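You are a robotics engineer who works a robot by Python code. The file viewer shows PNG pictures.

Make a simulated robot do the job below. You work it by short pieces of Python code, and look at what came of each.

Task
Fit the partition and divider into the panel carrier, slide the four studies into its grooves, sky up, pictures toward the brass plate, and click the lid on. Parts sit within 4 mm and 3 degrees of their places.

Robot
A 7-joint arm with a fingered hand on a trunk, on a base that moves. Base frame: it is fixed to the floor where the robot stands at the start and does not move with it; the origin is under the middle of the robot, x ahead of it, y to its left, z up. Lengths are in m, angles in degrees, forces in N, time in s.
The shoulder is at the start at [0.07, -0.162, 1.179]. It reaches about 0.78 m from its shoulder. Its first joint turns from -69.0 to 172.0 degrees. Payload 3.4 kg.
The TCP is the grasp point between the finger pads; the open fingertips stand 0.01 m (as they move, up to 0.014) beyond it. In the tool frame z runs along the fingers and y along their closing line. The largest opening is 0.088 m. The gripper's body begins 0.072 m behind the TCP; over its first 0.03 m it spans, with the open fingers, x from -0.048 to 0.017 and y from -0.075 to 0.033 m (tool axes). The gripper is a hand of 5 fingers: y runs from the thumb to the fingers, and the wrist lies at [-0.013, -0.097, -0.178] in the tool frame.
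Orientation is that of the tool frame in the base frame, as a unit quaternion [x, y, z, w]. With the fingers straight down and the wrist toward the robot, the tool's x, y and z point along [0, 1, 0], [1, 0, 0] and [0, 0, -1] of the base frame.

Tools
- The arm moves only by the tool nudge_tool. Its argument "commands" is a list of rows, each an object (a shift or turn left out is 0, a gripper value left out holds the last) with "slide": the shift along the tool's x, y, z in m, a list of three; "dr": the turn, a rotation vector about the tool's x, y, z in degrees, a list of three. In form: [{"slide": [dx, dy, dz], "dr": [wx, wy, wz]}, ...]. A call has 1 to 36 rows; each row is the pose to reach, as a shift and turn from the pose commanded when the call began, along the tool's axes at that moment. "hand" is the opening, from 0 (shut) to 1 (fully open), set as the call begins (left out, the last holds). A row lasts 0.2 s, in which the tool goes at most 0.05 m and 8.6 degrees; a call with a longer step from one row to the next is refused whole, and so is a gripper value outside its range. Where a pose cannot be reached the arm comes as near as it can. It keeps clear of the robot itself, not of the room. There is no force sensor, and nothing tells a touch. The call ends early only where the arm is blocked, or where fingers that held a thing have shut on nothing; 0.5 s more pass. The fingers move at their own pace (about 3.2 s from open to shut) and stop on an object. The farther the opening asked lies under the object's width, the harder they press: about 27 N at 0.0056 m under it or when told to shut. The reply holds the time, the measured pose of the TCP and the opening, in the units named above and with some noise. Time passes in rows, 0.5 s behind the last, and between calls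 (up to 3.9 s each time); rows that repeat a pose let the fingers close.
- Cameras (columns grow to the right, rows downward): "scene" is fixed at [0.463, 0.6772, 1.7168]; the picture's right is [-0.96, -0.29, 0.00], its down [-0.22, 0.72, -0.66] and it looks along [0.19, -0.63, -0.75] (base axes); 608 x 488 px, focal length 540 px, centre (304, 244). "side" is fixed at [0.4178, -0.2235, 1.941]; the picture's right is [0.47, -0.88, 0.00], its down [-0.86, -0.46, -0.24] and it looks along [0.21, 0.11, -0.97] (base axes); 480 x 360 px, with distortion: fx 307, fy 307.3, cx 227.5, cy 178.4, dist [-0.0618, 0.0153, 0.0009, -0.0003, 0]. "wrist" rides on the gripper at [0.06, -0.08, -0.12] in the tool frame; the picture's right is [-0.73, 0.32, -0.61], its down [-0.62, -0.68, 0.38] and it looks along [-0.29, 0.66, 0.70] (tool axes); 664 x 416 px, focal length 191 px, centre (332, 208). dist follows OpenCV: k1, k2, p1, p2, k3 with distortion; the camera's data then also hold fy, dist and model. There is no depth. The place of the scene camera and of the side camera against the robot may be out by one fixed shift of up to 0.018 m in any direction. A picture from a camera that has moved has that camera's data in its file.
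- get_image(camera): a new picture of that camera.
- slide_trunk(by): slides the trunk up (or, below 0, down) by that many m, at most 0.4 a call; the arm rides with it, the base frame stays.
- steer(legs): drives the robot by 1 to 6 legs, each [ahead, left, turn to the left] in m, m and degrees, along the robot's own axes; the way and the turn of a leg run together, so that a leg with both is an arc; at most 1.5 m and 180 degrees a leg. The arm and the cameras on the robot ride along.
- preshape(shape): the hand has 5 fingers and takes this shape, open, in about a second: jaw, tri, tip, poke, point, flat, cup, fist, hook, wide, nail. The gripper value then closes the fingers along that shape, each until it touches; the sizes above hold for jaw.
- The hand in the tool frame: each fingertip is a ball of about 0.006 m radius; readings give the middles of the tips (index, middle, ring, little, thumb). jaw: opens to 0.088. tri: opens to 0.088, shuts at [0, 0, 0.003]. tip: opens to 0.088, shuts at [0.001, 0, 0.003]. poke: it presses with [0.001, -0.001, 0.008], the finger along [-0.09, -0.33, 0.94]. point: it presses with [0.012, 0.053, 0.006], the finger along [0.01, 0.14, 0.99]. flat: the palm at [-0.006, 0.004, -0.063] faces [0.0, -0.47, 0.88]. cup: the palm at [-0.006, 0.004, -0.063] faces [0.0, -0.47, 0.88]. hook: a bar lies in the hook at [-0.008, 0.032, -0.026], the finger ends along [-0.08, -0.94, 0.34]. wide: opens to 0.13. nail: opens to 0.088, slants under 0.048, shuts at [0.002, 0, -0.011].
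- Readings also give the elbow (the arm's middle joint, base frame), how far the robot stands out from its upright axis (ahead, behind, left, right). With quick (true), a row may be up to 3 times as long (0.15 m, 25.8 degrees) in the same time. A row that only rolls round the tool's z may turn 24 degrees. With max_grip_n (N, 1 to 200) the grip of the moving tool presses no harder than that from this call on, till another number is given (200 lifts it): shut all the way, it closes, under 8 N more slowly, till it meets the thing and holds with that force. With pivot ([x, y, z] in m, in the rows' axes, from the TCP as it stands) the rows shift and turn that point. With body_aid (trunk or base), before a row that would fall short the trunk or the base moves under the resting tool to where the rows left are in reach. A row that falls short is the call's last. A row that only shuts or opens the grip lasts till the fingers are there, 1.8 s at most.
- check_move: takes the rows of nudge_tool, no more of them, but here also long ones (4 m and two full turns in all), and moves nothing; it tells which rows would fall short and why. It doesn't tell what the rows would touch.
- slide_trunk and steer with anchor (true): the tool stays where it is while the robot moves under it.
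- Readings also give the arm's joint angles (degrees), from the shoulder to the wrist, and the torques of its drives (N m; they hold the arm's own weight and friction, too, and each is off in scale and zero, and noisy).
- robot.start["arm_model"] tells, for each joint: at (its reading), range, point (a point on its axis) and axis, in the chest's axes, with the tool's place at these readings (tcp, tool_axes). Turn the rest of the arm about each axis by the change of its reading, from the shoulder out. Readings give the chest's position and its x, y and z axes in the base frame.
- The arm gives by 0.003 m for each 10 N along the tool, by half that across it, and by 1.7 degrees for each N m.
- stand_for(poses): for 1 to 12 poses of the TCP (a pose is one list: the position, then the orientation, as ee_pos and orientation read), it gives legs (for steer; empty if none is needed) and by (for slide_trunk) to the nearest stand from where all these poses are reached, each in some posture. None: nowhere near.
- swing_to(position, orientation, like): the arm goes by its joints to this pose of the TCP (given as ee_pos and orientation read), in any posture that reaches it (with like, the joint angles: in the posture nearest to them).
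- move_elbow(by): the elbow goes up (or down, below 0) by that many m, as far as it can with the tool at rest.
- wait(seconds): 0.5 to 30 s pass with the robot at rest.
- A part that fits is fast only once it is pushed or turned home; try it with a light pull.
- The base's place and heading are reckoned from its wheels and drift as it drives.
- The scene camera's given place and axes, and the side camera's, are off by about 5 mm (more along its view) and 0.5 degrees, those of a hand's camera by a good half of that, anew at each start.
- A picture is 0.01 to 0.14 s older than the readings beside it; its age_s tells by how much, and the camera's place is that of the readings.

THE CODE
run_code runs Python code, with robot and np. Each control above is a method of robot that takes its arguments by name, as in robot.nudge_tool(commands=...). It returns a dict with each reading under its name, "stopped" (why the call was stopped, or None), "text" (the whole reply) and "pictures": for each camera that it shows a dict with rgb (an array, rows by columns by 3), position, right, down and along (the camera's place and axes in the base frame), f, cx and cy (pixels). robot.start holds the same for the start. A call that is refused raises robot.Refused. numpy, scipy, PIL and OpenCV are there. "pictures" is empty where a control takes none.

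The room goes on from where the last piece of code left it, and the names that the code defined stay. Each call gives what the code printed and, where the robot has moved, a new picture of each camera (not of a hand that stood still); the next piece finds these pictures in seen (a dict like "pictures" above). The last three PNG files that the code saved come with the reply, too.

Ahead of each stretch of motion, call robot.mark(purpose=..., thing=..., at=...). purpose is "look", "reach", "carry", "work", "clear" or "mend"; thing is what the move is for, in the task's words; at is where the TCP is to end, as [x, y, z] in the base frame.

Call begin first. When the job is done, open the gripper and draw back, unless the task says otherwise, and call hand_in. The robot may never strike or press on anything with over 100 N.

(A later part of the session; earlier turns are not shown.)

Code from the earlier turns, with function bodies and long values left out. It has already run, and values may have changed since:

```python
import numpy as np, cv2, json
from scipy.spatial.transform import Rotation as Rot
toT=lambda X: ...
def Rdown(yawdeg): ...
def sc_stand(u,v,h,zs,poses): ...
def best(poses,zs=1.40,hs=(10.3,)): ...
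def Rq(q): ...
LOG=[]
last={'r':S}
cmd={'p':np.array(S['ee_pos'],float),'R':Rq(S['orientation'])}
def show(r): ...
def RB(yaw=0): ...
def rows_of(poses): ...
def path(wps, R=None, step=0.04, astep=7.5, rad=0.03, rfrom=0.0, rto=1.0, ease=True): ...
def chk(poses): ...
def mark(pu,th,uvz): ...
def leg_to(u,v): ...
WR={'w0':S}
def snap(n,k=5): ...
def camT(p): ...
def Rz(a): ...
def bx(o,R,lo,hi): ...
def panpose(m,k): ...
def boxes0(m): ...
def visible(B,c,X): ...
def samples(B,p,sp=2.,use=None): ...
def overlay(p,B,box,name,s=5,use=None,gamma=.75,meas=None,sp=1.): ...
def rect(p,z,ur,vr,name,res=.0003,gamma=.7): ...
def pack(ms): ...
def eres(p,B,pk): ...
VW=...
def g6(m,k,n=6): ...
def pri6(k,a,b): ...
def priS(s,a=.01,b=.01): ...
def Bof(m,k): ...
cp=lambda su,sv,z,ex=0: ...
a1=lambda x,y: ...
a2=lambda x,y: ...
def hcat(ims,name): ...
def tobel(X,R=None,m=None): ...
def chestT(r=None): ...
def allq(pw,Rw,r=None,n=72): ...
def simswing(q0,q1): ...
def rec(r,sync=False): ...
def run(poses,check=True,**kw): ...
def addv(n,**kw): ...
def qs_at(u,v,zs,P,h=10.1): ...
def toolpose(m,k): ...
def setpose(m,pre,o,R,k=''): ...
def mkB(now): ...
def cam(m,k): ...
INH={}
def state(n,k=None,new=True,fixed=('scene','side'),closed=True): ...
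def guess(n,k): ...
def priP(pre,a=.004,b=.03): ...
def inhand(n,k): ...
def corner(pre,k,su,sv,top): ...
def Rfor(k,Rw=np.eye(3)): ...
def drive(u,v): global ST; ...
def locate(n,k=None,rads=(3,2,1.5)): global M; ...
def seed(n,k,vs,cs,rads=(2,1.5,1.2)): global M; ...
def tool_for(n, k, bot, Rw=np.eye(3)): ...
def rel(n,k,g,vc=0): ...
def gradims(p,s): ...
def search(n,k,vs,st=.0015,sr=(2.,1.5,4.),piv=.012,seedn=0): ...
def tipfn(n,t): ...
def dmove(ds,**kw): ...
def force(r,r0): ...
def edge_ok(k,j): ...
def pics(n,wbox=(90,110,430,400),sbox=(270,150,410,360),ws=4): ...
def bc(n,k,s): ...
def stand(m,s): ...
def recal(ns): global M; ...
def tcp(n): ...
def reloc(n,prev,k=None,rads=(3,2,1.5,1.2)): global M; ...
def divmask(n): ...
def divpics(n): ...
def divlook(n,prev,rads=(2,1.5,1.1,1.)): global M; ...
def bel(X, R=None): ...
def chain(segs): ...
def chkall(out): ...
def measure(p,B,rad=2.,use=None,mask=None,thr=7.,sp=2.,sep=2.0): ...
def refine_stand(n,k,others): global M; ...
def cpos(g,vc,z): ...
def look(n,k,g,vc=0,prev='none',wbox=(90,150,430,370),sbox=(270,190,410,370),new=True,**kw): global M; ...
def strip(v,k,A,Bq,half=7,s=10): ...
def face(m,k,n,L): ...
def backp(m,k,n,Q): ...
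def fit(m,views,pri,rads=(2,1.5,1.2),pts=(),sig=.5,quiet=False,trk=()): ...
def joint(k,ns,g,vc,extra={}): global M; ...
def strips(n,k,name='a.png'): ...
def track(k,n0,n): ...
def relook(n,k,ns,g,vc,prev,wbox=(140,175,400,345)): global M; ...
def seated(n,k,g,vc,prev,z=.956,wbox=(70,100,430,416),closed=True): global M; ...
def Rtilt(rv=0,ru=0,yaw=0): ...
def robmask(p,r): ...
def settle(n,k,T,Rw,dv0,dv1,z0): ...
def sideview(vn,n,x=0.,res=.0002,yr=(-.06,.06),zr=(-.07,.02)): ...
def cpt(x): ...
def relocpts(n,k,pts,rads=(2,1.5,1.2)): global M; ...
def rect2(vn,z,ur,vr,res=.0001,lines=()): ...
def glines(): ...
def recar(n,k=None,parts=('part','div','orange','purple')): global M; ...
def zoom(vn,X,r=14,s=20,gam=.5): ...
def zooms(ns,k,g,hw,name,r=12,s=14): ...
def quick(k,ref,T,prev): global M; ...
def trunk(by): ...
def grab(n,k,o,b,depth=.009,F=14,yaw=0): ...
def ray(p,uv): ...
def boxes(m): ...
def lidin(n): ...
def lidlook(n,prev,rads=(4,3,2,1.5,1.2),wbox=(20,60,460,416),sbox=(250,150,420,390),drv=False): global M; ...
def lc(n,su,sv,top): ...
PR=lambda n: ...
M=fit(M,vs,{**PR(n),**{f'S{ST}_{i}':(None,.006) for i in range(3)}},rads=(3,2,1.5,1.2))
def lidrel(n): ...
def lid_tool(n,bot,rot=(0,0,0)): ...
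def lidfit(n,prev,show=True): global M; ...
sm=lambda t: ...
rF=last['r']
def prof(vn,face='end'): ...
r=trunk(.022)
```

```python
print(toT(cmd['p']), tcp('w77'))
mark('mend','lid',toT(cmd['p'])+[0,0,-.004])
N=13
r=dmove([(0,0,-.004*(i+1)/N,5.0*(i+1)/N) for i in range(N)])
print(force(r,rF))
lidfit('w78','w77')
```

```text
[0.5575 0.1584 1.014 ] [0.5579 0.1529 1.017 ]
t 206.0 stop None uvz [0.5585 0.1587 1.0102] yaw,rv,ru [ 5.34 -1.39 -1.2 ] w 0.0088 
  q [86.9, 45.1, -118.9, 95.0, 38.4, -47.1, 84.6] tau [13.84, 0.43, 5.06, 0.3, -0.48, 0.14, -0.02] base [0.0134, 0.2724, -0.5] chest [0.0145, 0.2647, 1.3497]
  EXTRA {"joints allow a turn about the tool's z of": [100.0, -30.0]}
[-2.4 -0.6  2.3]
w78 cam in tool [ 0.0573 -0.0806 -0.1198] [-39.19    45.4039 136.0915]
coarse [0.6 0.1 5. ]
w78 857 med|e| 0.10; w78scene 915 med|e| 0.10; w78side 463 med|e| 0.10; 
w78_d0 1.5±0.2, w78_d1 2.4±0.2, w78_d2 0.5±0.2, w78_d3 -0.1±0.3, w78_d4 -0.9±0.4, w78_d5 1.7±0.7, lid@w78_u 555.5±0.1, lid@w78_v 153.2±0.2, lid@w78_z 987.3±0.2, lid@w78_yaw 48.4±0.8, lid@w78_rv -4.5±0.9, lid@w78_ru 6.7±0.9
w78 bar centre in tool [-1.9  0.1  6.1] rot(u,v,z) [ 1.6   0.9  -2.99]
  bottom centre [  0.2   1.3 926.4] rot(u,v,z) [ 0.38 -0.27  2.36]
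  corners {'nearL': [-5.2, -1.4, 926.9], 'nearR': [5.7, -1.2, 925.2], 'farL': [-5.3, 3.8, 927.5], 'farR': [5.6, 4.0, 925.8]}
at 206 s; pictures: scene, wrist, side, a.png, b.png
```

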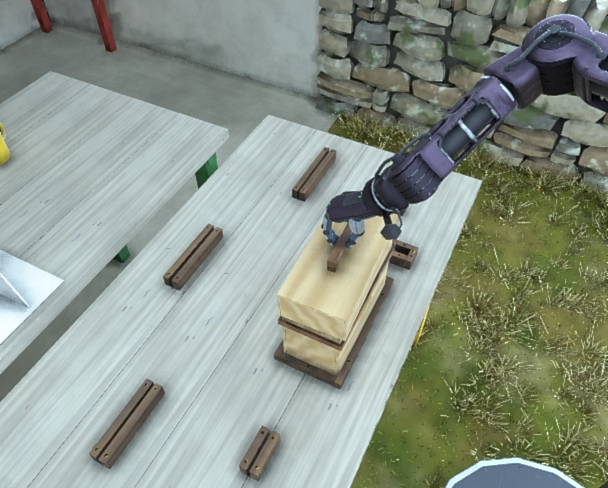

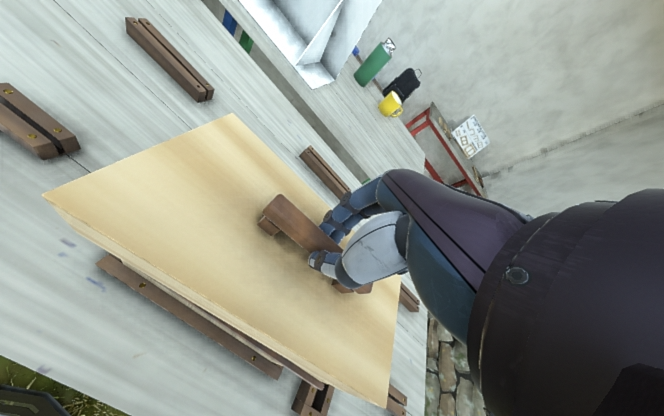

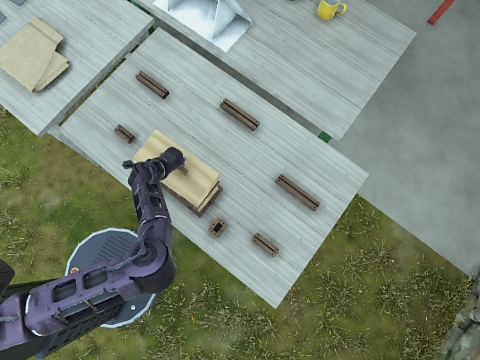

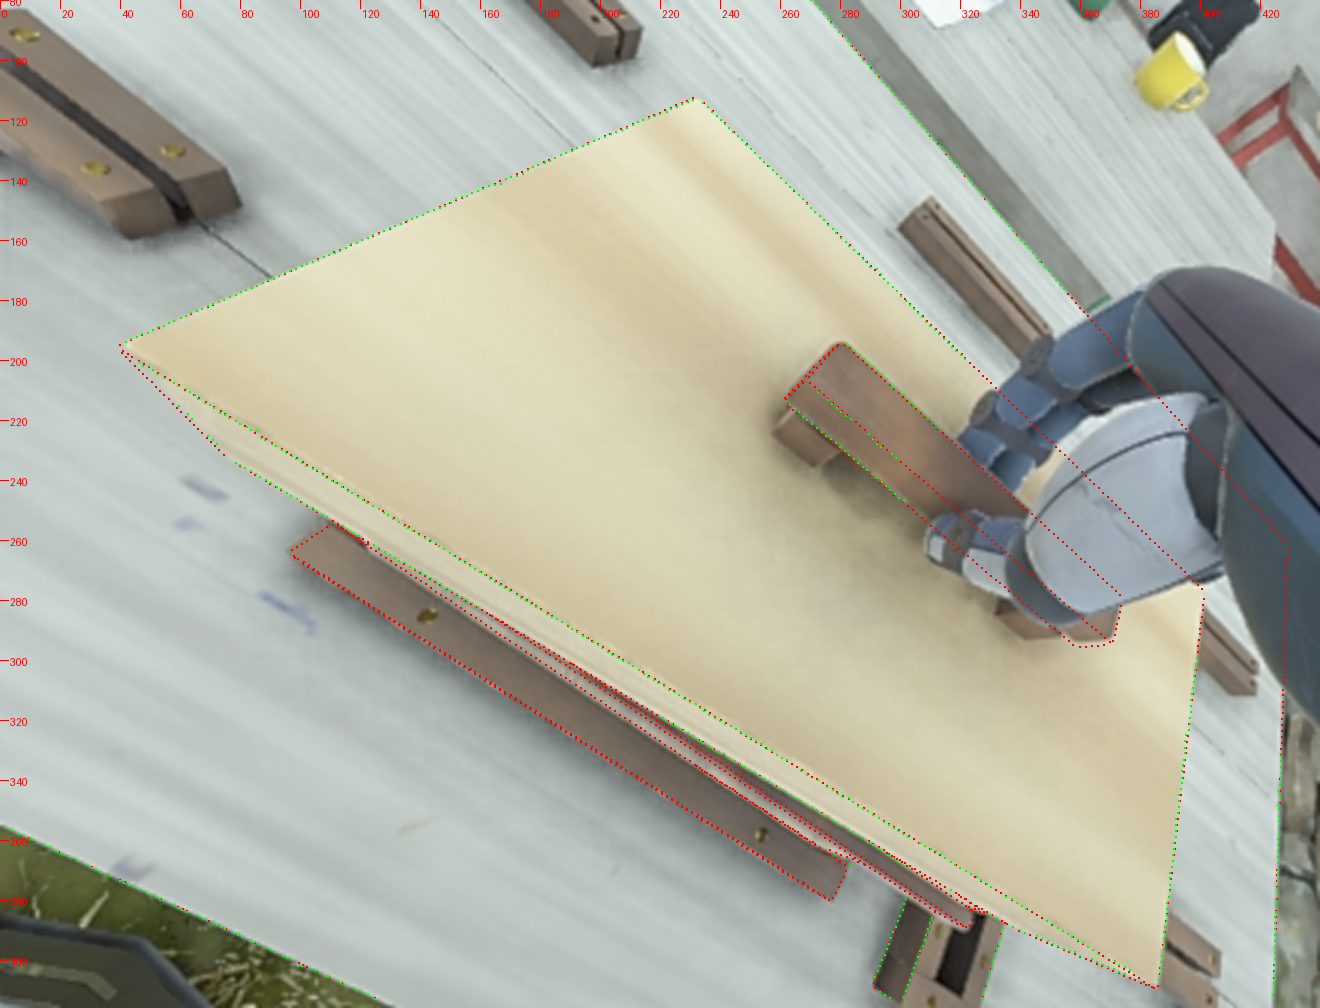

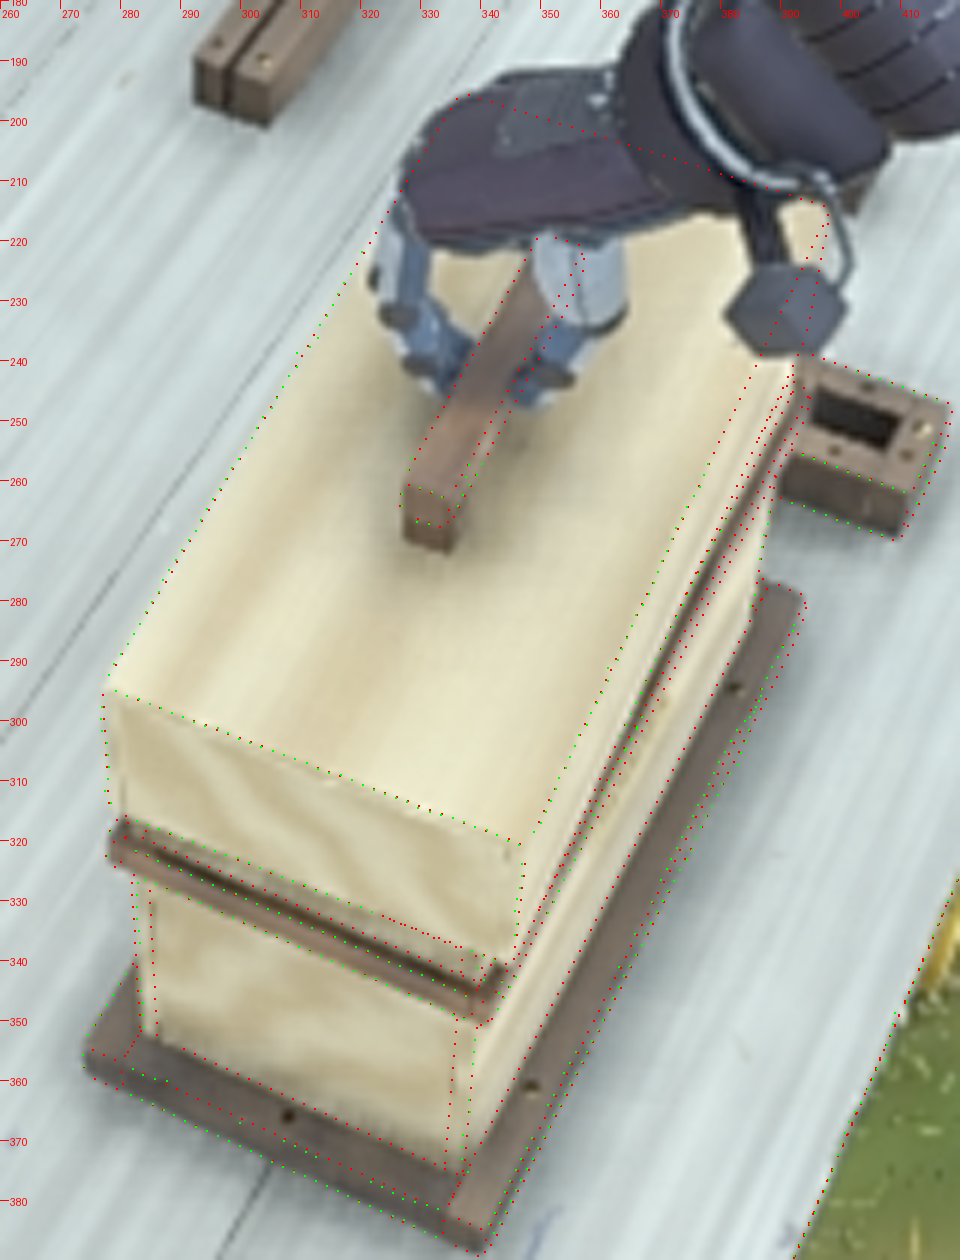

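```python
mark('mend','lid',toT(cmd['p'])+[0,-.001,-.004])
N=8
S=[.5-.5*np.cos(np.pi*(i+1)/N) for i in range(N)]
r=dmove([(0,-.001*s,-.004*s,-2.0*s) for s in S])
print(force(r,rF))
lidfit('w79','w78',show=False)
```

```text
t 207.6 stop None uvz [0.5584 0.156  1.0058] yaw,rv,ru [ 3.64 -1.03 -1.1 ] w 0.0088 
  q [86.0, 44.8, -118.4, 94.5, 38.2, -48.0, 86.2] tau [13.34, 0.61, 5.25, 0.27, -0.54, 0.08, 0.04] base [0.0134, 0.2724, -0.5] chest [0.0144, 0.2646, 1.3497]
  EXTRA {"joints allow a turn about the tool's z of": [100.0, -30.0]}
[-1.9 -0.7  1.7]
w79 cam in tool [ 0.0594 -0.0794 -0.1199] [-39.2796  45.6653 136.2131]
coarse [-0.8  0.4  1.1]
w79 813 med|e| 0.11; w79scene 899 med|e| 0.10; w79side 460 med|e| 0.10; 
w79_d0 0.5±0.2, w79_d1 1.0±0.2, w79_d2 -1.3±0.2, w79_d3 -1.8±0.4, w79_d4 -0.6±0.4, w79_d5 0.4±0.8, lid@w79_u 555.3±0.1, lid@w79_v 151.0±0.2, lid@w79_z 981.5±0.2, lid@w79_yaw 33.6±0.9, lid@w79_rv 7.4±0.9, lid@w79_ru -3.8±1.0
w79 bar centre in tool [-1.5  0.2  6.1] rot(u,v,z) [ 0.92  1.48 -1.9 ]
  bottom centre [ -0.7  -1.5 920.5] rot(u,v,z) [-0.21  0.43  1.51]
  corners {'nearL': [-4.1, -3.2, 920.5], 'nearR': [2.8, -3.1, 921.5], 'farL': [-4.2, 0.1, 919.6], 'farR': [2.8, 0.2, 920.5]}
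at 208 s; pictures: scene, wrist, side
```

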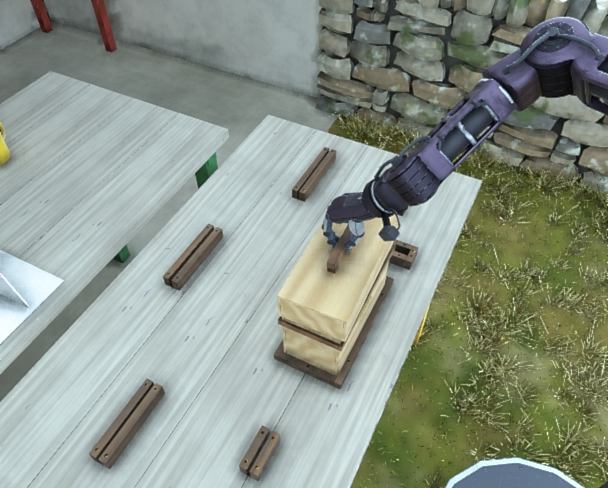

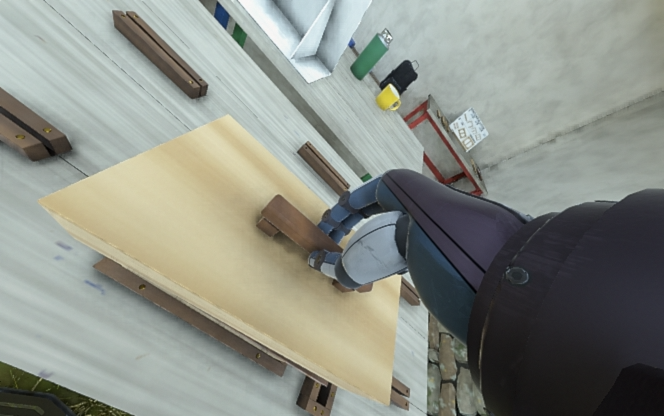

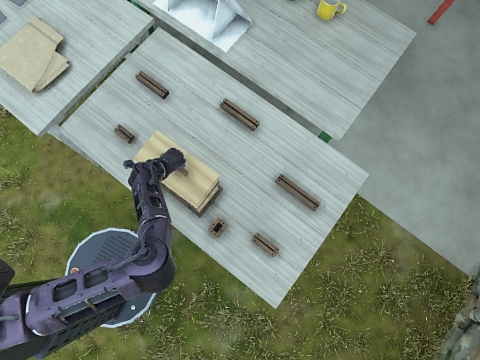

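```python
mark('mend','lid',toT(cmd['p'])+[.0004,.001,0])
N=6
S=[.5-.5*np.cos(np.pi*(i+1)/N) for i in range(N)]
r=dmove([(.0004*s,.001*s,.0003*s,-1.5*s) for s in S])
print(force(r,rF))
lidfit('w80','w79',show=False)
```

```text
t 208.9 stop None uvz [0.5598 0.157  1.0059] yaw,rv,ru [ 2.02 -1.07 -0.86] w 0.009 
  q [85.7, 44.5, -117.9, 94.6, 38.0, -49.3, 87.6] tau [13.19, 0.01, 4.99, -0.06, -0.56, 0.07, 0.05] base [0.0134, 0.2724, -0.5] chest [0.0144, 0.2647, 1.3497]
  EXTRA {"joints allow a turn about the tool's z of": [100.0, -30.0]}
[-0.5 -0.3  0. ]
w80 cam in tool [ 0.0608 -0.0799 -0.1207] [-39.1409  45.5853 135.968 ]
coarse [ 0.6 -0.5 -4.5]
w80 886 med|e| 0.10; w80scene 951 med|e| 0.10; w80side 467 med|e| 0.10; 
w80_d0 -1.1±0.1, w80_d1 0.1±0.2, w80_d2 -0.2±0.1, w80_d3 -0.3±0.3, w80_d4 -1.4±0.3, w80_d5 1.2±0.6, lid@w80_u 554.9±0.1, lid@w80_v 154.3±0.1, lid@w80_z 983.5±0.1, lid@w80_yaw -69.0±0.7, lid@w80_rv -0.9±0.8, lid@w80_ru 10.6±1.0
w80 bar centre in tool [-0.7  0.2  6. ] rot(u,v,z) [ 1.37  1.07 -6.47]
  bottom centre [ -0.5   2.7 922.6] rot(u,v,z) [ 0.61 -0.03 -4.36]
  corners {'nearL': [9.7, 7.1, 924.0], 'nearR': [-10.4, 7.9, 921.2], 'farL': [9.4, -2.5, 924.0], 'farR': [-10.8, -1.7, 921.2]}
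at 209 s; pictures: scene, wrist, side
```

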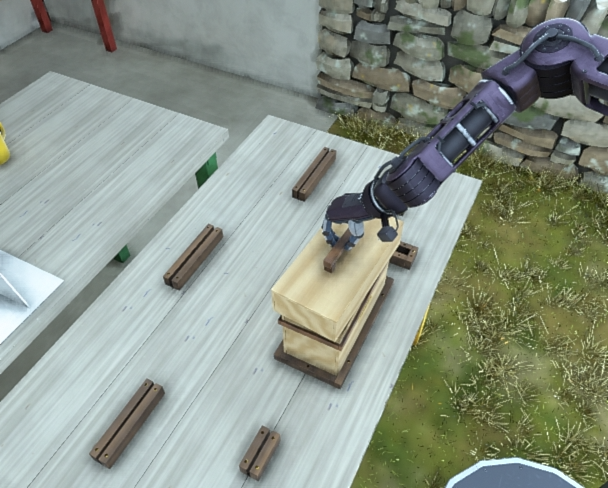

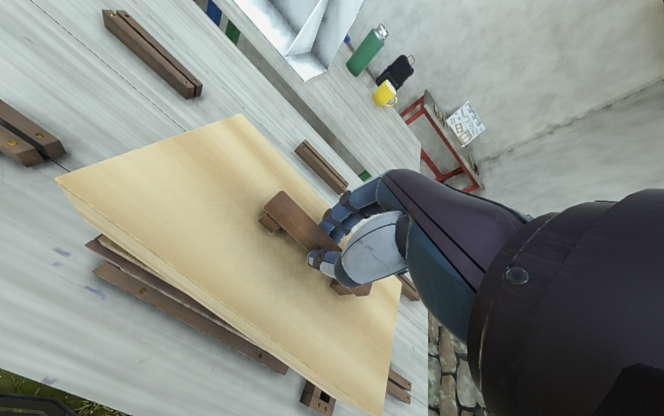

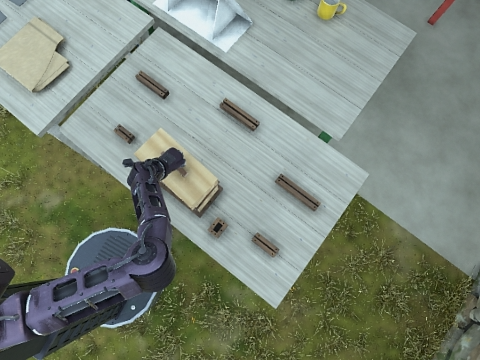

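```python
print(last['r']['text'][:1500])
prev='w80'
for k in range(81,85):
    r=rec(robot.wait(seconds=.5))
    lidfit(f'w{k}',prev,show=False); prev=f'w{k}'
    print({a:b for a,b in r.items() if 'tip' in a})
```

```text
t: 208.9
ee_pos: [0.5789, 0.0544, 1.0059]
orientation: [0.756, 0.654, 0.0, 0.012]
width: 0.009
shape: tri
fingertips: [[0.0079, 0.0118, 0.0029], [-0.0048, 0.01, 0.0041], [-0.0211, -0.0042, -0.0549], [-0.0321, -0.0046, -0.0583], [0.003, -0.0126, 0.0027]]
joint angles: [85.7, 44.5, -117.9, 94.6, 38.0, -49.3, 87.6]
joint torques: [13.19, 0.01, 4.99, -0.06, -0.56, 0.07, 0.05]
elbow: [0.3151, -0.0942, 1.3167]
joints allow a turn about the tool's z of: [100.0, -30.0]
trunk travel left (down, up): [-0.837, 0.103]
robot x, y, heading: [0.0134, 0.2724, -0.5]
stands out: [0.608, 0.261, 0.261, 0.438]
chest position: [0.0144, 0.2647, 1.3497]
chest axes: [[1.0, -0.0084, -0.0013], [0.0084, 1.0, 0.0019], [0.0013, -0.0019, 1.0]]
t 209.4 stop None uvz [0.5599 0.1569 1.0059] yaw,rv,ru [ 2.02 -1.07 -0.86] w 0.009 
  q [85.7, 44.5, -117.9, 94.6, 38.0, -49.3, 87.6] tau [13.34, 0.54, 5.21, 0.04, -0.54, 0.1, 0.04] base [0.0134, 0.2724, -0.5] chest [0.0144, 0.2647, 1.3497]
w81 cam in tool [ 0.0607 -0.08   -0.1207] [-39.1463  45.5842 135.9555]
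coarse [-0.2 -0.8  0.3]
w81 857 med|e| 0.10; w81scene 949 med|e| 0.10; w81side 467 med|e| 0.10; 
w81_d0 -0.9±0.1, w81_d1 0.1±0.2, w81_d2 -0.2±0.1, w81_d3 -0.2±0.3, w81_d4 -1.3±0.3, w81_d5 0.9±0.5, lid@w81_u 555.1±0.1, lid@w81_v 154.1±0.2, lid@w81_z 983.3±0.1, lid@w81_yaw -65.5±0.7, lid@w81_rv -8.9±0.8, lid@w81_ru 12.8±1.1
w81 bar centre in tool [-0.9  0.2  6.2] rot(u,v,z) [ 1.51  0.6  -6.27]
  bottom centre [  0.2   2.6 922.4] rot(u,v,z) [ 0.75 -0.49 -4.16]
  corners {'nearL': [9.9, 6.8, 923.6], 'nearR': [-9.3, 7.5, 920.1], 'farL': [9.6, -2.4, 924.7], 'farR': [-9.6, -1.7, 921.1]}
{'fingertips': [[0.0079, 0.0118, 0.0029], [-0.0048, 0.01, 0.0041], [-0.0211, -0.0042, -0.0549], [-0.0321, -0.0046, -0.0583], [0.003, -0.0126, 0.0027]]}
t 209.9 stop None uvz [0.5599 0.1568 1.0059] yaw,rv,ru [ 2.02 -1.07 -0.86] w 0.009 
  q [85.7, 44.6, -117.9, 94.6, 38.0, -49.3, 87.6] tau [13.39, 0.35, 5.34, -0.22, -0.53, 0.11, 0.04] base [0.0134, 0.2724, -0.5] chest [0.0144, 0.2646, 1.3497]
w82 cam in tool [ 0.0608 -0.08   -0.1207] [-39.1517  45.5835 135.9617]
coarse [-0.1 -0.3 -0. ]
w82 869 med|e| 0.10; w82scene 961 med|e| 0.10; w82side 469 med|e| 0.10; 
w82_d0 -1.0±0.1, w82_d1 -0.1±0.2, w82_d2 -0.3±0.1, w82_d3 -0.1±0.3, w82_d4 -1.4±0.3, w82_d5 1.1±0.5, lid@w82_u 555.1±0.1, lid@w82_v 154.0±0.1, lid@w82_z 983.3±0.1, lid@w82_yaw -64.9±0.7, lid@w82_rv -9.5±0.8, lid@w82_ru 15.5±1.0
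w82 bar centre in tool [-0.9  0.2  6.2] rot(u,v,z) [ 1.66  0.58 -6.24]
  bottom centre [  0.2   2.6 922.4] rot(u,v,z) [ 0.91 -0.52 -4.13]
  corners {'nearL': [9.8, 6.8, 923.9], 'nearR': [-9.2, 7.5, 919.7], 'farL': [9.5, -2.3, 925.0], 'farR': [-9.5, -1.6, 920.8]}
{'fingertips': [[0.0079, 0.0118, 0.0029], [-0.0048, 0.01, 0.0041], [-0.0211, -0.0042, -0.0549], [-0.0321, -0.0046, -0.0583], [0.003, -0.0126, 0.0027]]}
t 210.4 stop None uvz [0.5599 0.1568 1.0059] yaw,rv,ru [ 2.02 -1.07 -0.86] w 0.009 
  q [85.7, 44.6, -117.9, 94.6, 38.0, -49.3, 87.6] tau [13.63, 0.11, 5.19, 0.0, -0.51, 0.08, 0.03] base [0.0134, 0.2724, -0.5] chest [0.0144, 0.2646, 1.3497]
w83 cam in tool [ 0.0608 -0.08   -0.1207] [-39.151   45.5879 135.9589]
coarse [-0.4 -0.6  1.6]
w83 843 med|e| 0.10; w83scene 938 med|e| 0.10; w83side 471 med|e| 0.10; 
w83_d0 -0.6±0.1, w83_d1 0.2±0.2, w83_d2 0.1±0.1, w83_d3 0.0±0.3, w83_d4 -0.6±0.3, w83_d5 0.6±0.6, lid@w83_u 555.4±0.1, lid@w83_v 153.8±0.1, lid@w83_z 983.5±0.2, lid@w83_yaw -39.0±0.7, lid@w83_rv -9.2±0.9, lid@w83_ru 16.9±1.0
w83 bar centre in tool [-1.3  0.2  6.2] rot(u,v,z) [ 1.74  0.53 -4.73]
  bottom centre [  0.5   2.5 922.6] rot(u,v,z) [ 0.97 -0.51 -2.64]
  corners {'nearL': [6.7, 5.3, 924.3], 'nearR': [-5.5, 5.6, 919.8], 'farL': [6.5, -0.6, 925.4], 'farR': [-5.7, -0.2, 920.9]}
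{'fingertips': [[0.0079, 0.0118, 0.0029], [-0.0048, 0.01, 0.0041], [-0.0211, -0.0042, -0.0549], [-0.0321, -0.0046, -0.0583], [0.0026, -0.0121, 0.0025]]}
t 210.9 stop None uvz [0.5599 0.1568 1.0059] yaw,rv,ru [ 2.02 -1.07 -0.86] w 0.0089 
  q [85.7, 44.6, -117.9, 94.6, 38.0, -49.3, 87.6] tau [13.63, -0.04, 5.15, 0.05, -0.53, 0.04, 0.03] base [0.0134, 0.2724, -0.5] chest [0.0144, 0.2646, 1.3497]
w84 cam in tool [ 0.0608 -0.08   -0.1207] [-39.151   45.5879 135.9589]
coarse [-0.4 -0.2  0. ]
w84 843 med|e| 0.10; w84scene 936 med|e| 0.10; w84side 471 med|e| 0.10; 
w84_d0 -0.6±0.1, w84_d1 0.2±0.2, w84_d2 0.1±0.1, w84_d3 -0.0±0.3, w84_d4 -0.5±0.3, w84_d5 0.5±0.6, lid@w84_u 555.4±0.1, lid@w84_v 153.8±0.1, lid@w84_z 983.5±0.2, lid@w84_yaw -39.1±0.7, lid@w84_rv -9.2±0.9, lid@w84_ru 16.6±1.0
w84 bar centre in tool [-1.3  0.2  6.2] rot(u,v,z) [ 1.73  0.52 -4.73]
  bottom centre [  0.5   2.5 922.6] rot(u,v,z) [ 0.96 -0.51 -2.65]
  corners {'nearL': [6.7, 5.3, 924.3], 'nearR': [-5.6, 5.6, 919.8], 'farL': [6.5, -0.6, 925.4], 'farR': [-5.7, -0.2, 920.9]}
{'fingertips': [[0.0079, 0.0118, 0.0029], [-0.0048, 0.01, 0.0041], [-0.0211, -0.0042, -0.0549], [-0.0321, -0.0046, -0.0583], [0.0026, -0.0121, 0.0025]]}
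at 211 s; pictures: scene, wrist, side
```

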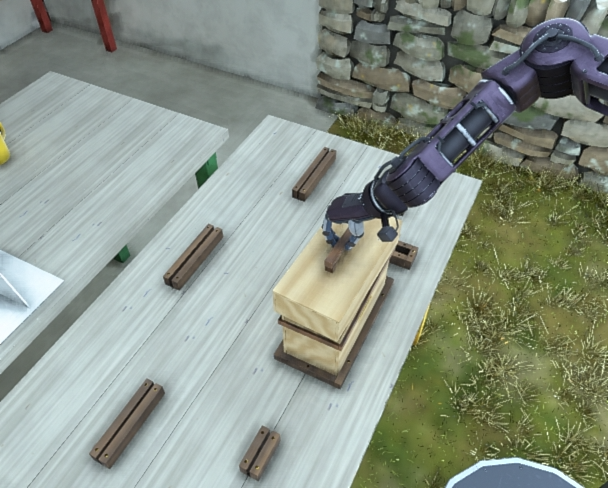

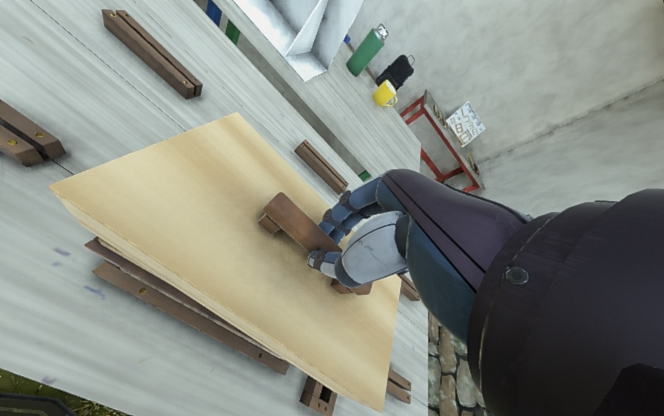

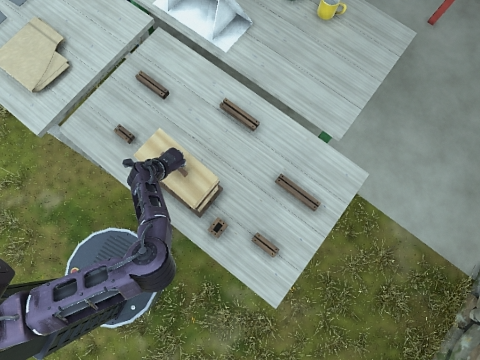

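```python
for r in LOG[-32:]:
    f=np.array(r['fingertips'])*1e3
    print(r['t'],r['width'],'idx',f[0],'mid',f[1],'th',f[4],toT(r['ee_pos']).round(4))
for k in range(64,85):
    n=f'w{k}'
    if 'lid@'+n+'_u' in M:
        t,Rt=toolpose(M,n); o,R=panpose(M,'lid@'+n)
        print(n,WR[n]['t'],(Rt.T@(o+R@[0,0,M['hh']-M['ht']/2]-t)*1e3).round(1),Rot.from_matrix(Rdown(0)@Rt.T@R).as_rotvec(degrees=True).round(2))
```

```text
159.6 0.0006 idx [6.6 6.1 4.2] mid [-7.8  5.8  3.4] th [ 0.2 -6.1  2.2] [ 0.7948 -0.2201  0.9396]
163.6 0.0 idx [7.5 6.9 3.1] mid [-7.2  6.   3.6] th [ 0.2 -6.1  2.2] [0.7782 0.0715 1.1396]
165.8 0.0 idx [7.  5.7 3.4] mid [-7.2  6.   3.6] th [ 0.2 -6.1  2.2] [0.5874 0.1572 1.1408]
167.5 0.0005 idx [6.7 4.6 3.2] mid [-7.2  6.   3.6] th [ 0.2 -6.1  2.2] [0.5886 0.1543 1.0915]
168.9 0.0005 idx [6.7 4.6 3.2] mid [-7.2  6.   3.6] th [ 0.2 -6.1  2.2] [0.5867 0.1578 1.0893]
170.3 0.0005 idx [6.7 4.6 3.2] mid [-7.2  6.   3.6] th [ 0.2 -6.1  2.2] [0.5887 0.1576 1.0895]
171.2 0.0 idx [6.7 4.6 3.2] mid [-7.2  6.   3.6] th [ 0.3 -5.4  1.6] [0.5888 0.1568 1.0765]
173.8 0.0 idx [6.7 4.6 3.2] mid [-7.2  6.   3.6] th [ 0.3 -5.4  1.6] [0.5887 0.1586 0.9428]
175.1 0.007 idx [ 6.4 10.1  2.8] mid [-8.  10.6  3.4] th [-0.1 -9.8  3.5] [0.5888 0.1582 0.9432]
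177.1 0.007 idx [ 6.4 10.1  2.8] mid [-8.  10.6  3.4] th [-0.1 -9.8  3.5] [ 0.6331 -0.0187  0.9865]
179.6 0.007 idx [ 6.4 10.1  2.8] mid [-8.  10.6  3.4] th [-0.1 -9.8  3.5] [ 0.9213 -0.1347  0.9848]
181.2 0.007 idx [ 6.4 10.1  2.8] mid [-8.  10.6  3.4] th [-0.1 -9.8  3.5] [ 0.9204 -0.1338  0.9069]
183.0 0.0312 idx [ 6.9 22.8  3.3] mid [-8.4 21.9  4.5] th [  0.  -22.6   3.5] [ 0.9199 -0.1325  0.8526]
184.8 0.009 idx [ 8.2 11.   3.7] mid [-7.5 11.6  3.8] th [  0.2 -12.5   1.8] [ 0.9199 -0.1323  0.8524]
188.1 0.0078 idx [ 8.5 11.   3.6] mid [-5.9 10.8  3.8] th [  0.2 -12.5   1.8] [ 0.8852 -0.0761  1.0674]
191.0 0.0079 idx [ 7.7 10.8  3.7] mid [-7.9 10.5  4.3] th [  0.6 -11.8   3.1] [0.5521 0.1538 1.0675]
193.7 0.008 idx [7.2 9.4 3. ] mid [-7.9 10.5  4.3] th [  0.6 -12.4   1.8] [0.558  0.1581 1.0112]
194.3 0.008 idx [7.2 9.4 3. ] mid [-7.9 10.5  4.3] th [  0.6 -12.4   1.8] [0.558  0.1577 1.011 ]
196.2 0.0081 idx [7.2 9.4 3. ] mid [-7.9 10.5  4.3] th [ -0.9 -11.5   1.5] [0.5579 0.1575 1.0061]
197.3 0.0081 idx [7.2 9.4 3. ] mid [-7.9 10.5  4.3] th [ -0.9 -11.5   1.5] [0.5584 0.1588 1.0042]
198.3 0.0081 idx [7.2 9.4 3. ] mid [-7.9 10.5  4.3] th [ -0.9 -11.5   1.5] [0.5584 0.158  0.9958]
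199.7 0.0076 idx [12.9  9.1  1.4] mid [-8.2  9.5  3.4] th [  1.  -12.9   3.2] [0.5596 0.1572 0.9878]
200.6 0.0086 idx [ 6.2 10.1  3.2] mid [-5.9  9.1  2.1] th [ -0.9 -11.9   2.3] [0.5586 0.1593 0.9866]
201.8 0.0091 idx [ 5.2 11.1  2.6] mid [-7.4 10.7  4.9] th [ -0.9 -11.9   2.3] [0.5579 0.1582 0.9896]
202.8 0.0091 idx [ 5.2 11.1  2.6] mid [-7.4  9.6  3.3] th [  0.7 -11.9   2.1] [0.5588 0.1583 1.0124]
206.0 0.0088 idx [ 7.  11.5  2.8] mid [-4.8 10.   4.1] th [  0.4 -13.9   1.8] [0.5585 0.1587 1.0102]
207.6 0.0088 idx [ 7.9 11.8  2.9] mid [-4.8 10.   4.1] th [  0.9 -12.3   1.2] [0.5584 0.156  1.0058]
208.9 0.009 idx [ 7.9 11.8  2.9] mid [-4.8 10.   4.1] th [  3.  -12.6   2.7] [0.5598 0.157  1.0059]
209.4 0.009 idx [ 7.9 11.8  2.9] mid [-4.8 10.   4.1] th [  3.  -12.6   2.7] [0.5599 0.1569 1.0059]
209.9 0.009 idx [ 7.9 11.8  2.9] mid [-4.8 10.   4.1] th [  3.  -12.6   2.7] [0.5599 0.1568 1.0059]
210.4 0.009 idx [ 7.9 11.8  2.9] mid [-4.8 10.   4.1] th [  2.6 -12.1   2.5] [0.5599 0.1568 1.0059]
210.9 0.0089 idx [ 7.9 11.8  2.9] mid [-4.8 10.   4.1] th [  2.6 -12.1   2.5] [0.5599 0.1568 1.0059]
w65 184.8 [-2.5  1.2  7.5] [ 0.19  0.18 -0.11]
w66 188.1 [-1.9  1.   7.9] [1.65 2.13 0.76]
w67 191.0 [-2.5  0.6  8.1] [ 0.89  1.16 -3.82]
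w68 193.7 [-2.9  0.3  7.8] [ 1.22  1.13 -0.93]
w69 194.3 [-2.9  0.3  7.8] [ 1.06  1.13 -0.93]
w70 196.2 [-3.   0.4  7.8] [ 1.34  1.01 -0.64]
w71 197.3 [-3.1  0.3  7.7] [ 1.1   1.23 -0.41]
w72 198.3 [-3.2  0.5  7.8] [ 1.22  1.44 -0.34]
w73 199.7 [-1.1 -0.8  6.5] [1.13 1.65 0.34]
w74 200.6 [-3.3  0.4  5. ] [1.11 1.7  0.21]
w75 201.8 [-3.8  0.6  6.1] [ 1.48  1.55 -0.86]
w76 202.8 [-2.9  0.4  6.2] [ 1.17  1.03 -8.16]
w77 202.8 [-2.7 -0.   6.1] [ 1.09  0.71 -8.12]
w78 206.0 [-1.9  0.1  6.1] [ 1.6   0.9  -2.99]
w79 207.6 [-1.5  0.2  6.1] [ 0.92  1.48 -1.9 ]
w80 208.9 [-0.7  0.2  6. ] [ 1.37  1.07 -6.47]
w81 209.4 [-0.9  0.2  6.2] [ 1.51  0.6  -6.27]
w82 209.9 [-0.9  0.2  6.2] [ 1.66  0.58 -6.24]
w83 210.4 [-1.3  0.2  6.2] [ 1.74  0.53 -4.73]
w84 210.9 [-1.3  0.2  6.2] [ 1.73  0.52 -4.73]
at 211 s; pictures: none, as the robot has not moved
```

```python
from scipy.spatial.transform import Slerp
def ease_to(p,R,N,**kw):
    p0,R0=cmd['p'].copy(),cmd['R'].copy(); sl=Slerp([0,1],Rot.from_matrix([R0,R]))
    S=[.5-.5*np.cos(np.pi*(i+1)/N) for i in range(N)]
    return run([(p0+(p-p0)*s,sl(min(s,1)).as_matrix()) for s in S],**kw)
p,R=lid_tool('w84',(0,0,.9212),(.3,-.2,-.1))
print(toT(p-cmd['p'])*1e3)
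mark('mend','lid',toT(p))
r=ease_to(p,R,4)
lidfit('w85','w84',show=False); print(r['fingertips'])
```

```text
[-0.004  -1.5133 -1.3949]
t 212.1 stop None uvz [0.5586 0.1563 1.0044] yaw,rv,ru [ 4.45 -0.94 -1.59] w 0.0089 
  q [86.0, 44.7, -118.5, 94.2, 38.5, -47.6, 84.8] tau [13.73, -0.32, 5.05, -0.49, -0.46, 0.17, 0.02] base [0.0134, 0.2724, -0.5] chest [0.0144, 0.2645, 1.3497]
  EXTRA {"joints allow a turn about the tool's z of": [100.0, -30.0]}
w85 cam in tool [ 0.0593 -0.0786 -0.1208] [-39.1443  45.616  136.0761]
coarse [ 0.1 -0.3 -0.1]
w85 819 med|e| 0.10; w85scene 954 med|e| 0.10; w85side 467 med|e| 0.10; 
w85_d0 -0.6±0.1, w85_d1 0.6±0.2, w85_d2 0.3±0.1, w85_d3 0.4±0.3, w85_d4 0.2±0.3, w85_d5 1.3±0.6, lid@w85_u 555.3±0.1, lid@w85_v 152.0±0.2, lid@w85_z 982.3±0.2, lid@w85_yaw 0.3±0.8, lid@w85_rv -3.6±0.8, lid@w85_ru 12.5±1.0
w85 bar centre in tool [-1.4  0.2  6.2] rot(u,v,z) [ 2.17  0.6  -4.86]
  bottom centre [  0.1   0.5 921.4] rot(u,v,z) [ 0.71 -0.21 -0.4 ]
  corners {'nearL': [1.0, 0.9, 922.8], 'nearR': [-0.8, 1.0, 919.5], 'farL': [1.0, 0.1, 923.2], 'farR': [-0.9, 0.1, 919.9]}
[[0.0079, 0.0118, 0.0029], [-0.0048, 0.01, 0.0041], [-0.0211, -0.0042, -0.0549], [-0.0321, -0.0046, -0.0583], [0.0026, -0.0121, 0.0025]]
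at 212 s; pictures: scene, wrist, side
```

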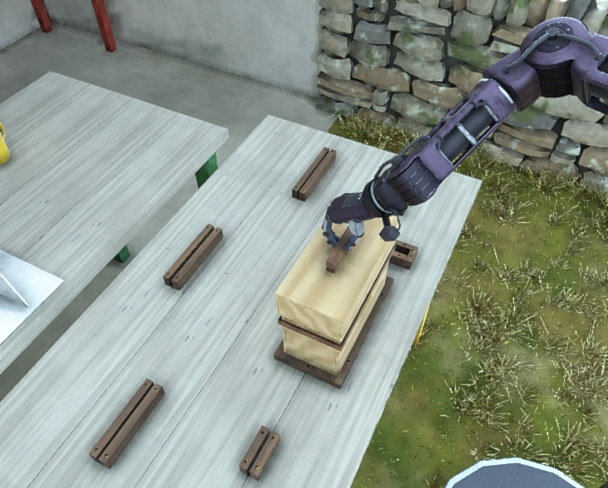

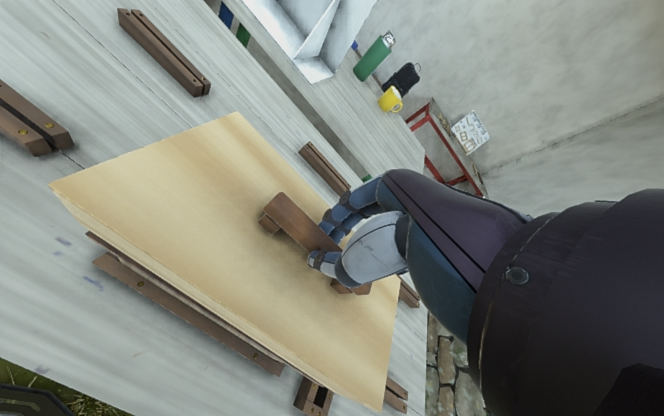

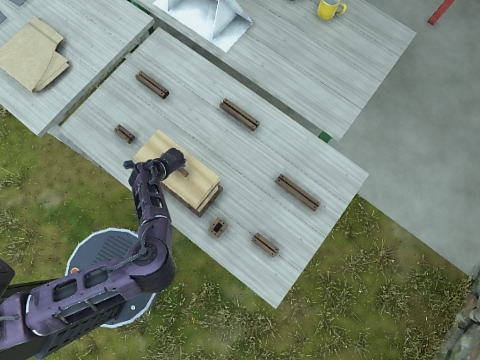

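```python
rA=last['r']
mark('carry','lid',toT(cmd['p'])+[0,0,-.012])
r=trunk(-.012)
print(force(r,rA))
lidfit('w86','w85',show=False); print(r['fingertips'])
```

```text
t 213.0 stop None uvz [0.5582 0.1567 0.991 ] yaw,rv,ru [ 4.45 -0.94 -1.59] w 0.0089 
  q [85.3, 44.7, -118.1, 93.8, 38.0, -47.4, 84.9] tau [12.93, -0.09, 5.01, -0.25, -0.61, 0.17, 0.08] base [0.0134, 0.2724, -0.5] chest [0.0138, 0.2642, 1.341]
[ 0.7  0.2 -1.3]
w86 cam in tool [ 0.0585 -0.0791 -0.1209] [-39.1391  45.7458 135.9449]
coarse [-0.9 -0.4  0.2]
w86 767 med|e| 0.10; w86scene 895 med|e| 0.10; w86side 461 med|e| 0.10; 
w86_d0 -0.3±0.1, w86_d1 1.3±0.2, w86_d2 1.5±0.1, w86_d3 -1.6±0.3, w86_d4 0.4±0.3, w86_d5 1.8±0.6, lid@w86_u 555.1±0.1, lid@w86_v 151.9±0.1, lid@w86_z 970.4±0.2, lid@w86_yaw 8.7±0.8, lid@w86_rv -0.9±1.7, lid@w86_ru 5.7±1.2
w86 bar centre in tool [-1.7  0.3  6.2] rot(u,v,z) [ 1.92  0.84 -4.5 ]
  bottom centre [ -0.3  -0.  909.5] rot(u,v,z) [ 0.33 -0.05  0.09]
  corners {'nearL': [-0.5, -0.1, 910.2], 'nearR': [-0.1, -0.1, 908.7], 'farL': [-0.5, 0.1, 910.3], 'farR': [-0.1, 0.1, 908.8]}
[[0.0079, 0.0118, 0.0029], [-0.0048, 0.01, 0.0041], [-0.0211, -0.0042, -0.0549], [-0.0321, -0.0046, -0.0583], [0.0026, -0.0121, 0.0025]]
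at 213 s; pictures: scene, wrist, side
```

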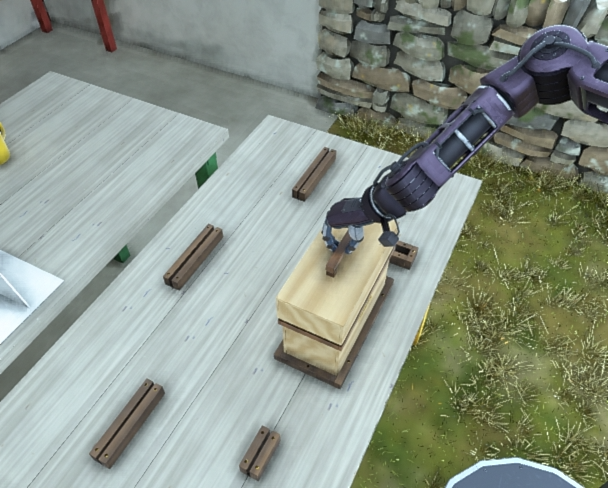

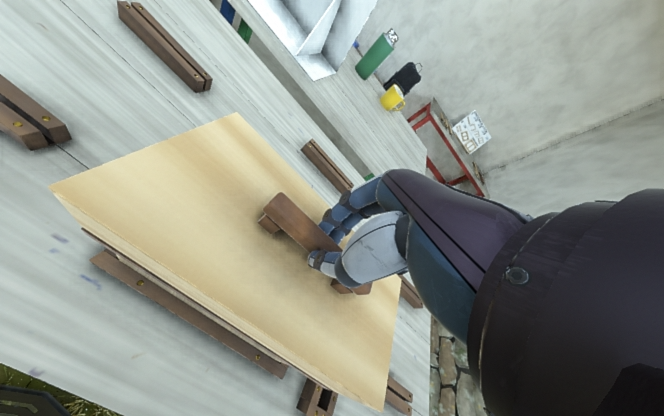

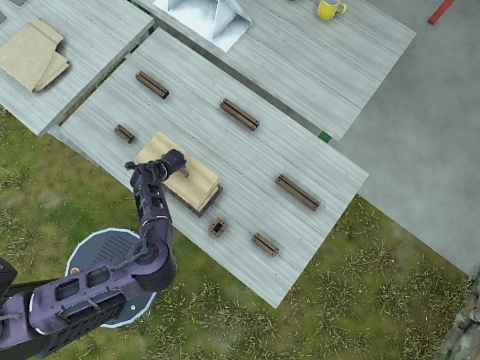

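```python
print(tcp('w86'),toT(cmd['p']))
mark('carry','lid',toT(cmd['p'])+[0,0,-.005])
r=trunk(-.005); print(force(r,rA))
mark('work','lid',toT(cmd['p'])+[-.001,0,-.014])
N=8
S=[0,0]+[.5-.5*np.cos(np.pi*(i+1)/6) for i in range(6)]
r=dmove([(-.001*s,0,-.014*s,-4.*s,.5*s,1.*s) for s in S],hand=.55,max_grip_n=200)
print(force(r,rA), r['fingertips'])
def lidfree(n,prev,show=False):
    global M
    keep=INH['lid']
    vs=lidlook(n,prev); VW[n+'scene']['sep']=1.4
    setpose(M,'lid@'+n,cpos(0,0,.9048)+[0,0,M['lh']],Rz(M['cyaw']))
    M=fit(M,vs,PR(n),rads=(3,2,1.5,1.2,1.)); lidin(n); lidrel(n); print('tcp',tcp(n),'cmd',toT(cmd['p']))
    if show: pics(n,(0,80,440,416),(260,180,420,390),3)
lidfree('w87','w86',True)
```

```text
[0.5579 0.1511 0.9968] [0.5579 0.1569 0.9929]
t 213.8 stop None uvz [0.5592 0.1573 0.9885] yaw,rv,ru [ 4.45 -0.94 -1.59] w 0.0089 
  q [86.3, 44.5, -119.3, 94.0, 38.3, -47.1, 85.4] tau [12.75, -0.1, 4.65, -0.83, -0.68, -0.05, 0.05] base [0.0134, 0.2724, -0.5] chest [0.0143, 0.2632, 1.3343]
[ 2.  -0.5 -2.6]
t 216.6 stop None uvz [0.558  0.1545 0.9729] yaw,rv,ru [ 0.48 -0.16 -0.88] w 0.0477 
  q [83.5, 43.3, -118.0, 92.0, 37.4, -48.6, 89.3] tau [11.91, 0.74, 4.38, 0.19, -0.47, 0.04, 0.03] base [0.0134, 0.2724, -0.5] chest [0.0141, 0.2632, 1.3343]
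  EXTRA {"joints allow a turn about the tool's z of": [100.0, -40.0]}
[-1.1 -0.7 -1.6] [[0.0073, 0.0305, 0.0028], [-0.0063, 0.0297, 0.0027], [-0.0205, -0.0062, -0.0474], [-0.0307, -0.0066, -0.0523], [-0.0005, -0.0313, 0.0022]]
w87 cam in tool [ 0.0618 -0.0795 -0.1198] [-39.2851  45.7135 136.1091]
w87 796 med|e| 0.10; w87scene 803 med|e| 0.10; w87side 464 med|e| 0.10; 
w87_d0 0.2±0.2, w87_d1 0.7±0.2, w87_d2 2.0±0.2, w87_d3 0.7±0.4, w87_d4 0.9±0.4, w87_d5 2.7±0.6, lid@w87_u 555.2±0.1, lid@w87_v 152.2±0.2, lid@w87_z 966.0±0.2, lid@w87_yaw 4.1±0.8, lid@w87_rv 2.6±1.4, lid@w87_ru 5.1±1.1
w87 bar centre in tool [-1.9  0.9 -8.3] rot(u,v,z) [ 1.03  0.33 -0.64]
  bottom centre [ -0.5   0.2 905.1] rot(u,v,z) [ 0.3   0.15 -0.18]
  corners {'nearL': [-0.1, 0.4, 905.9], 'nearR': [-0.9, 0.4, 904.6], 'farL': [-0.1, 0.0, 905.6], 'farR': [-0.9, 0.0, 904.2]}
tcp [0.5575 0.1513 0.9778] cmd [0.5569 0.1569 0.9739]
at 217 s; pictures: scene, wrist, side, a.png, b.png
```

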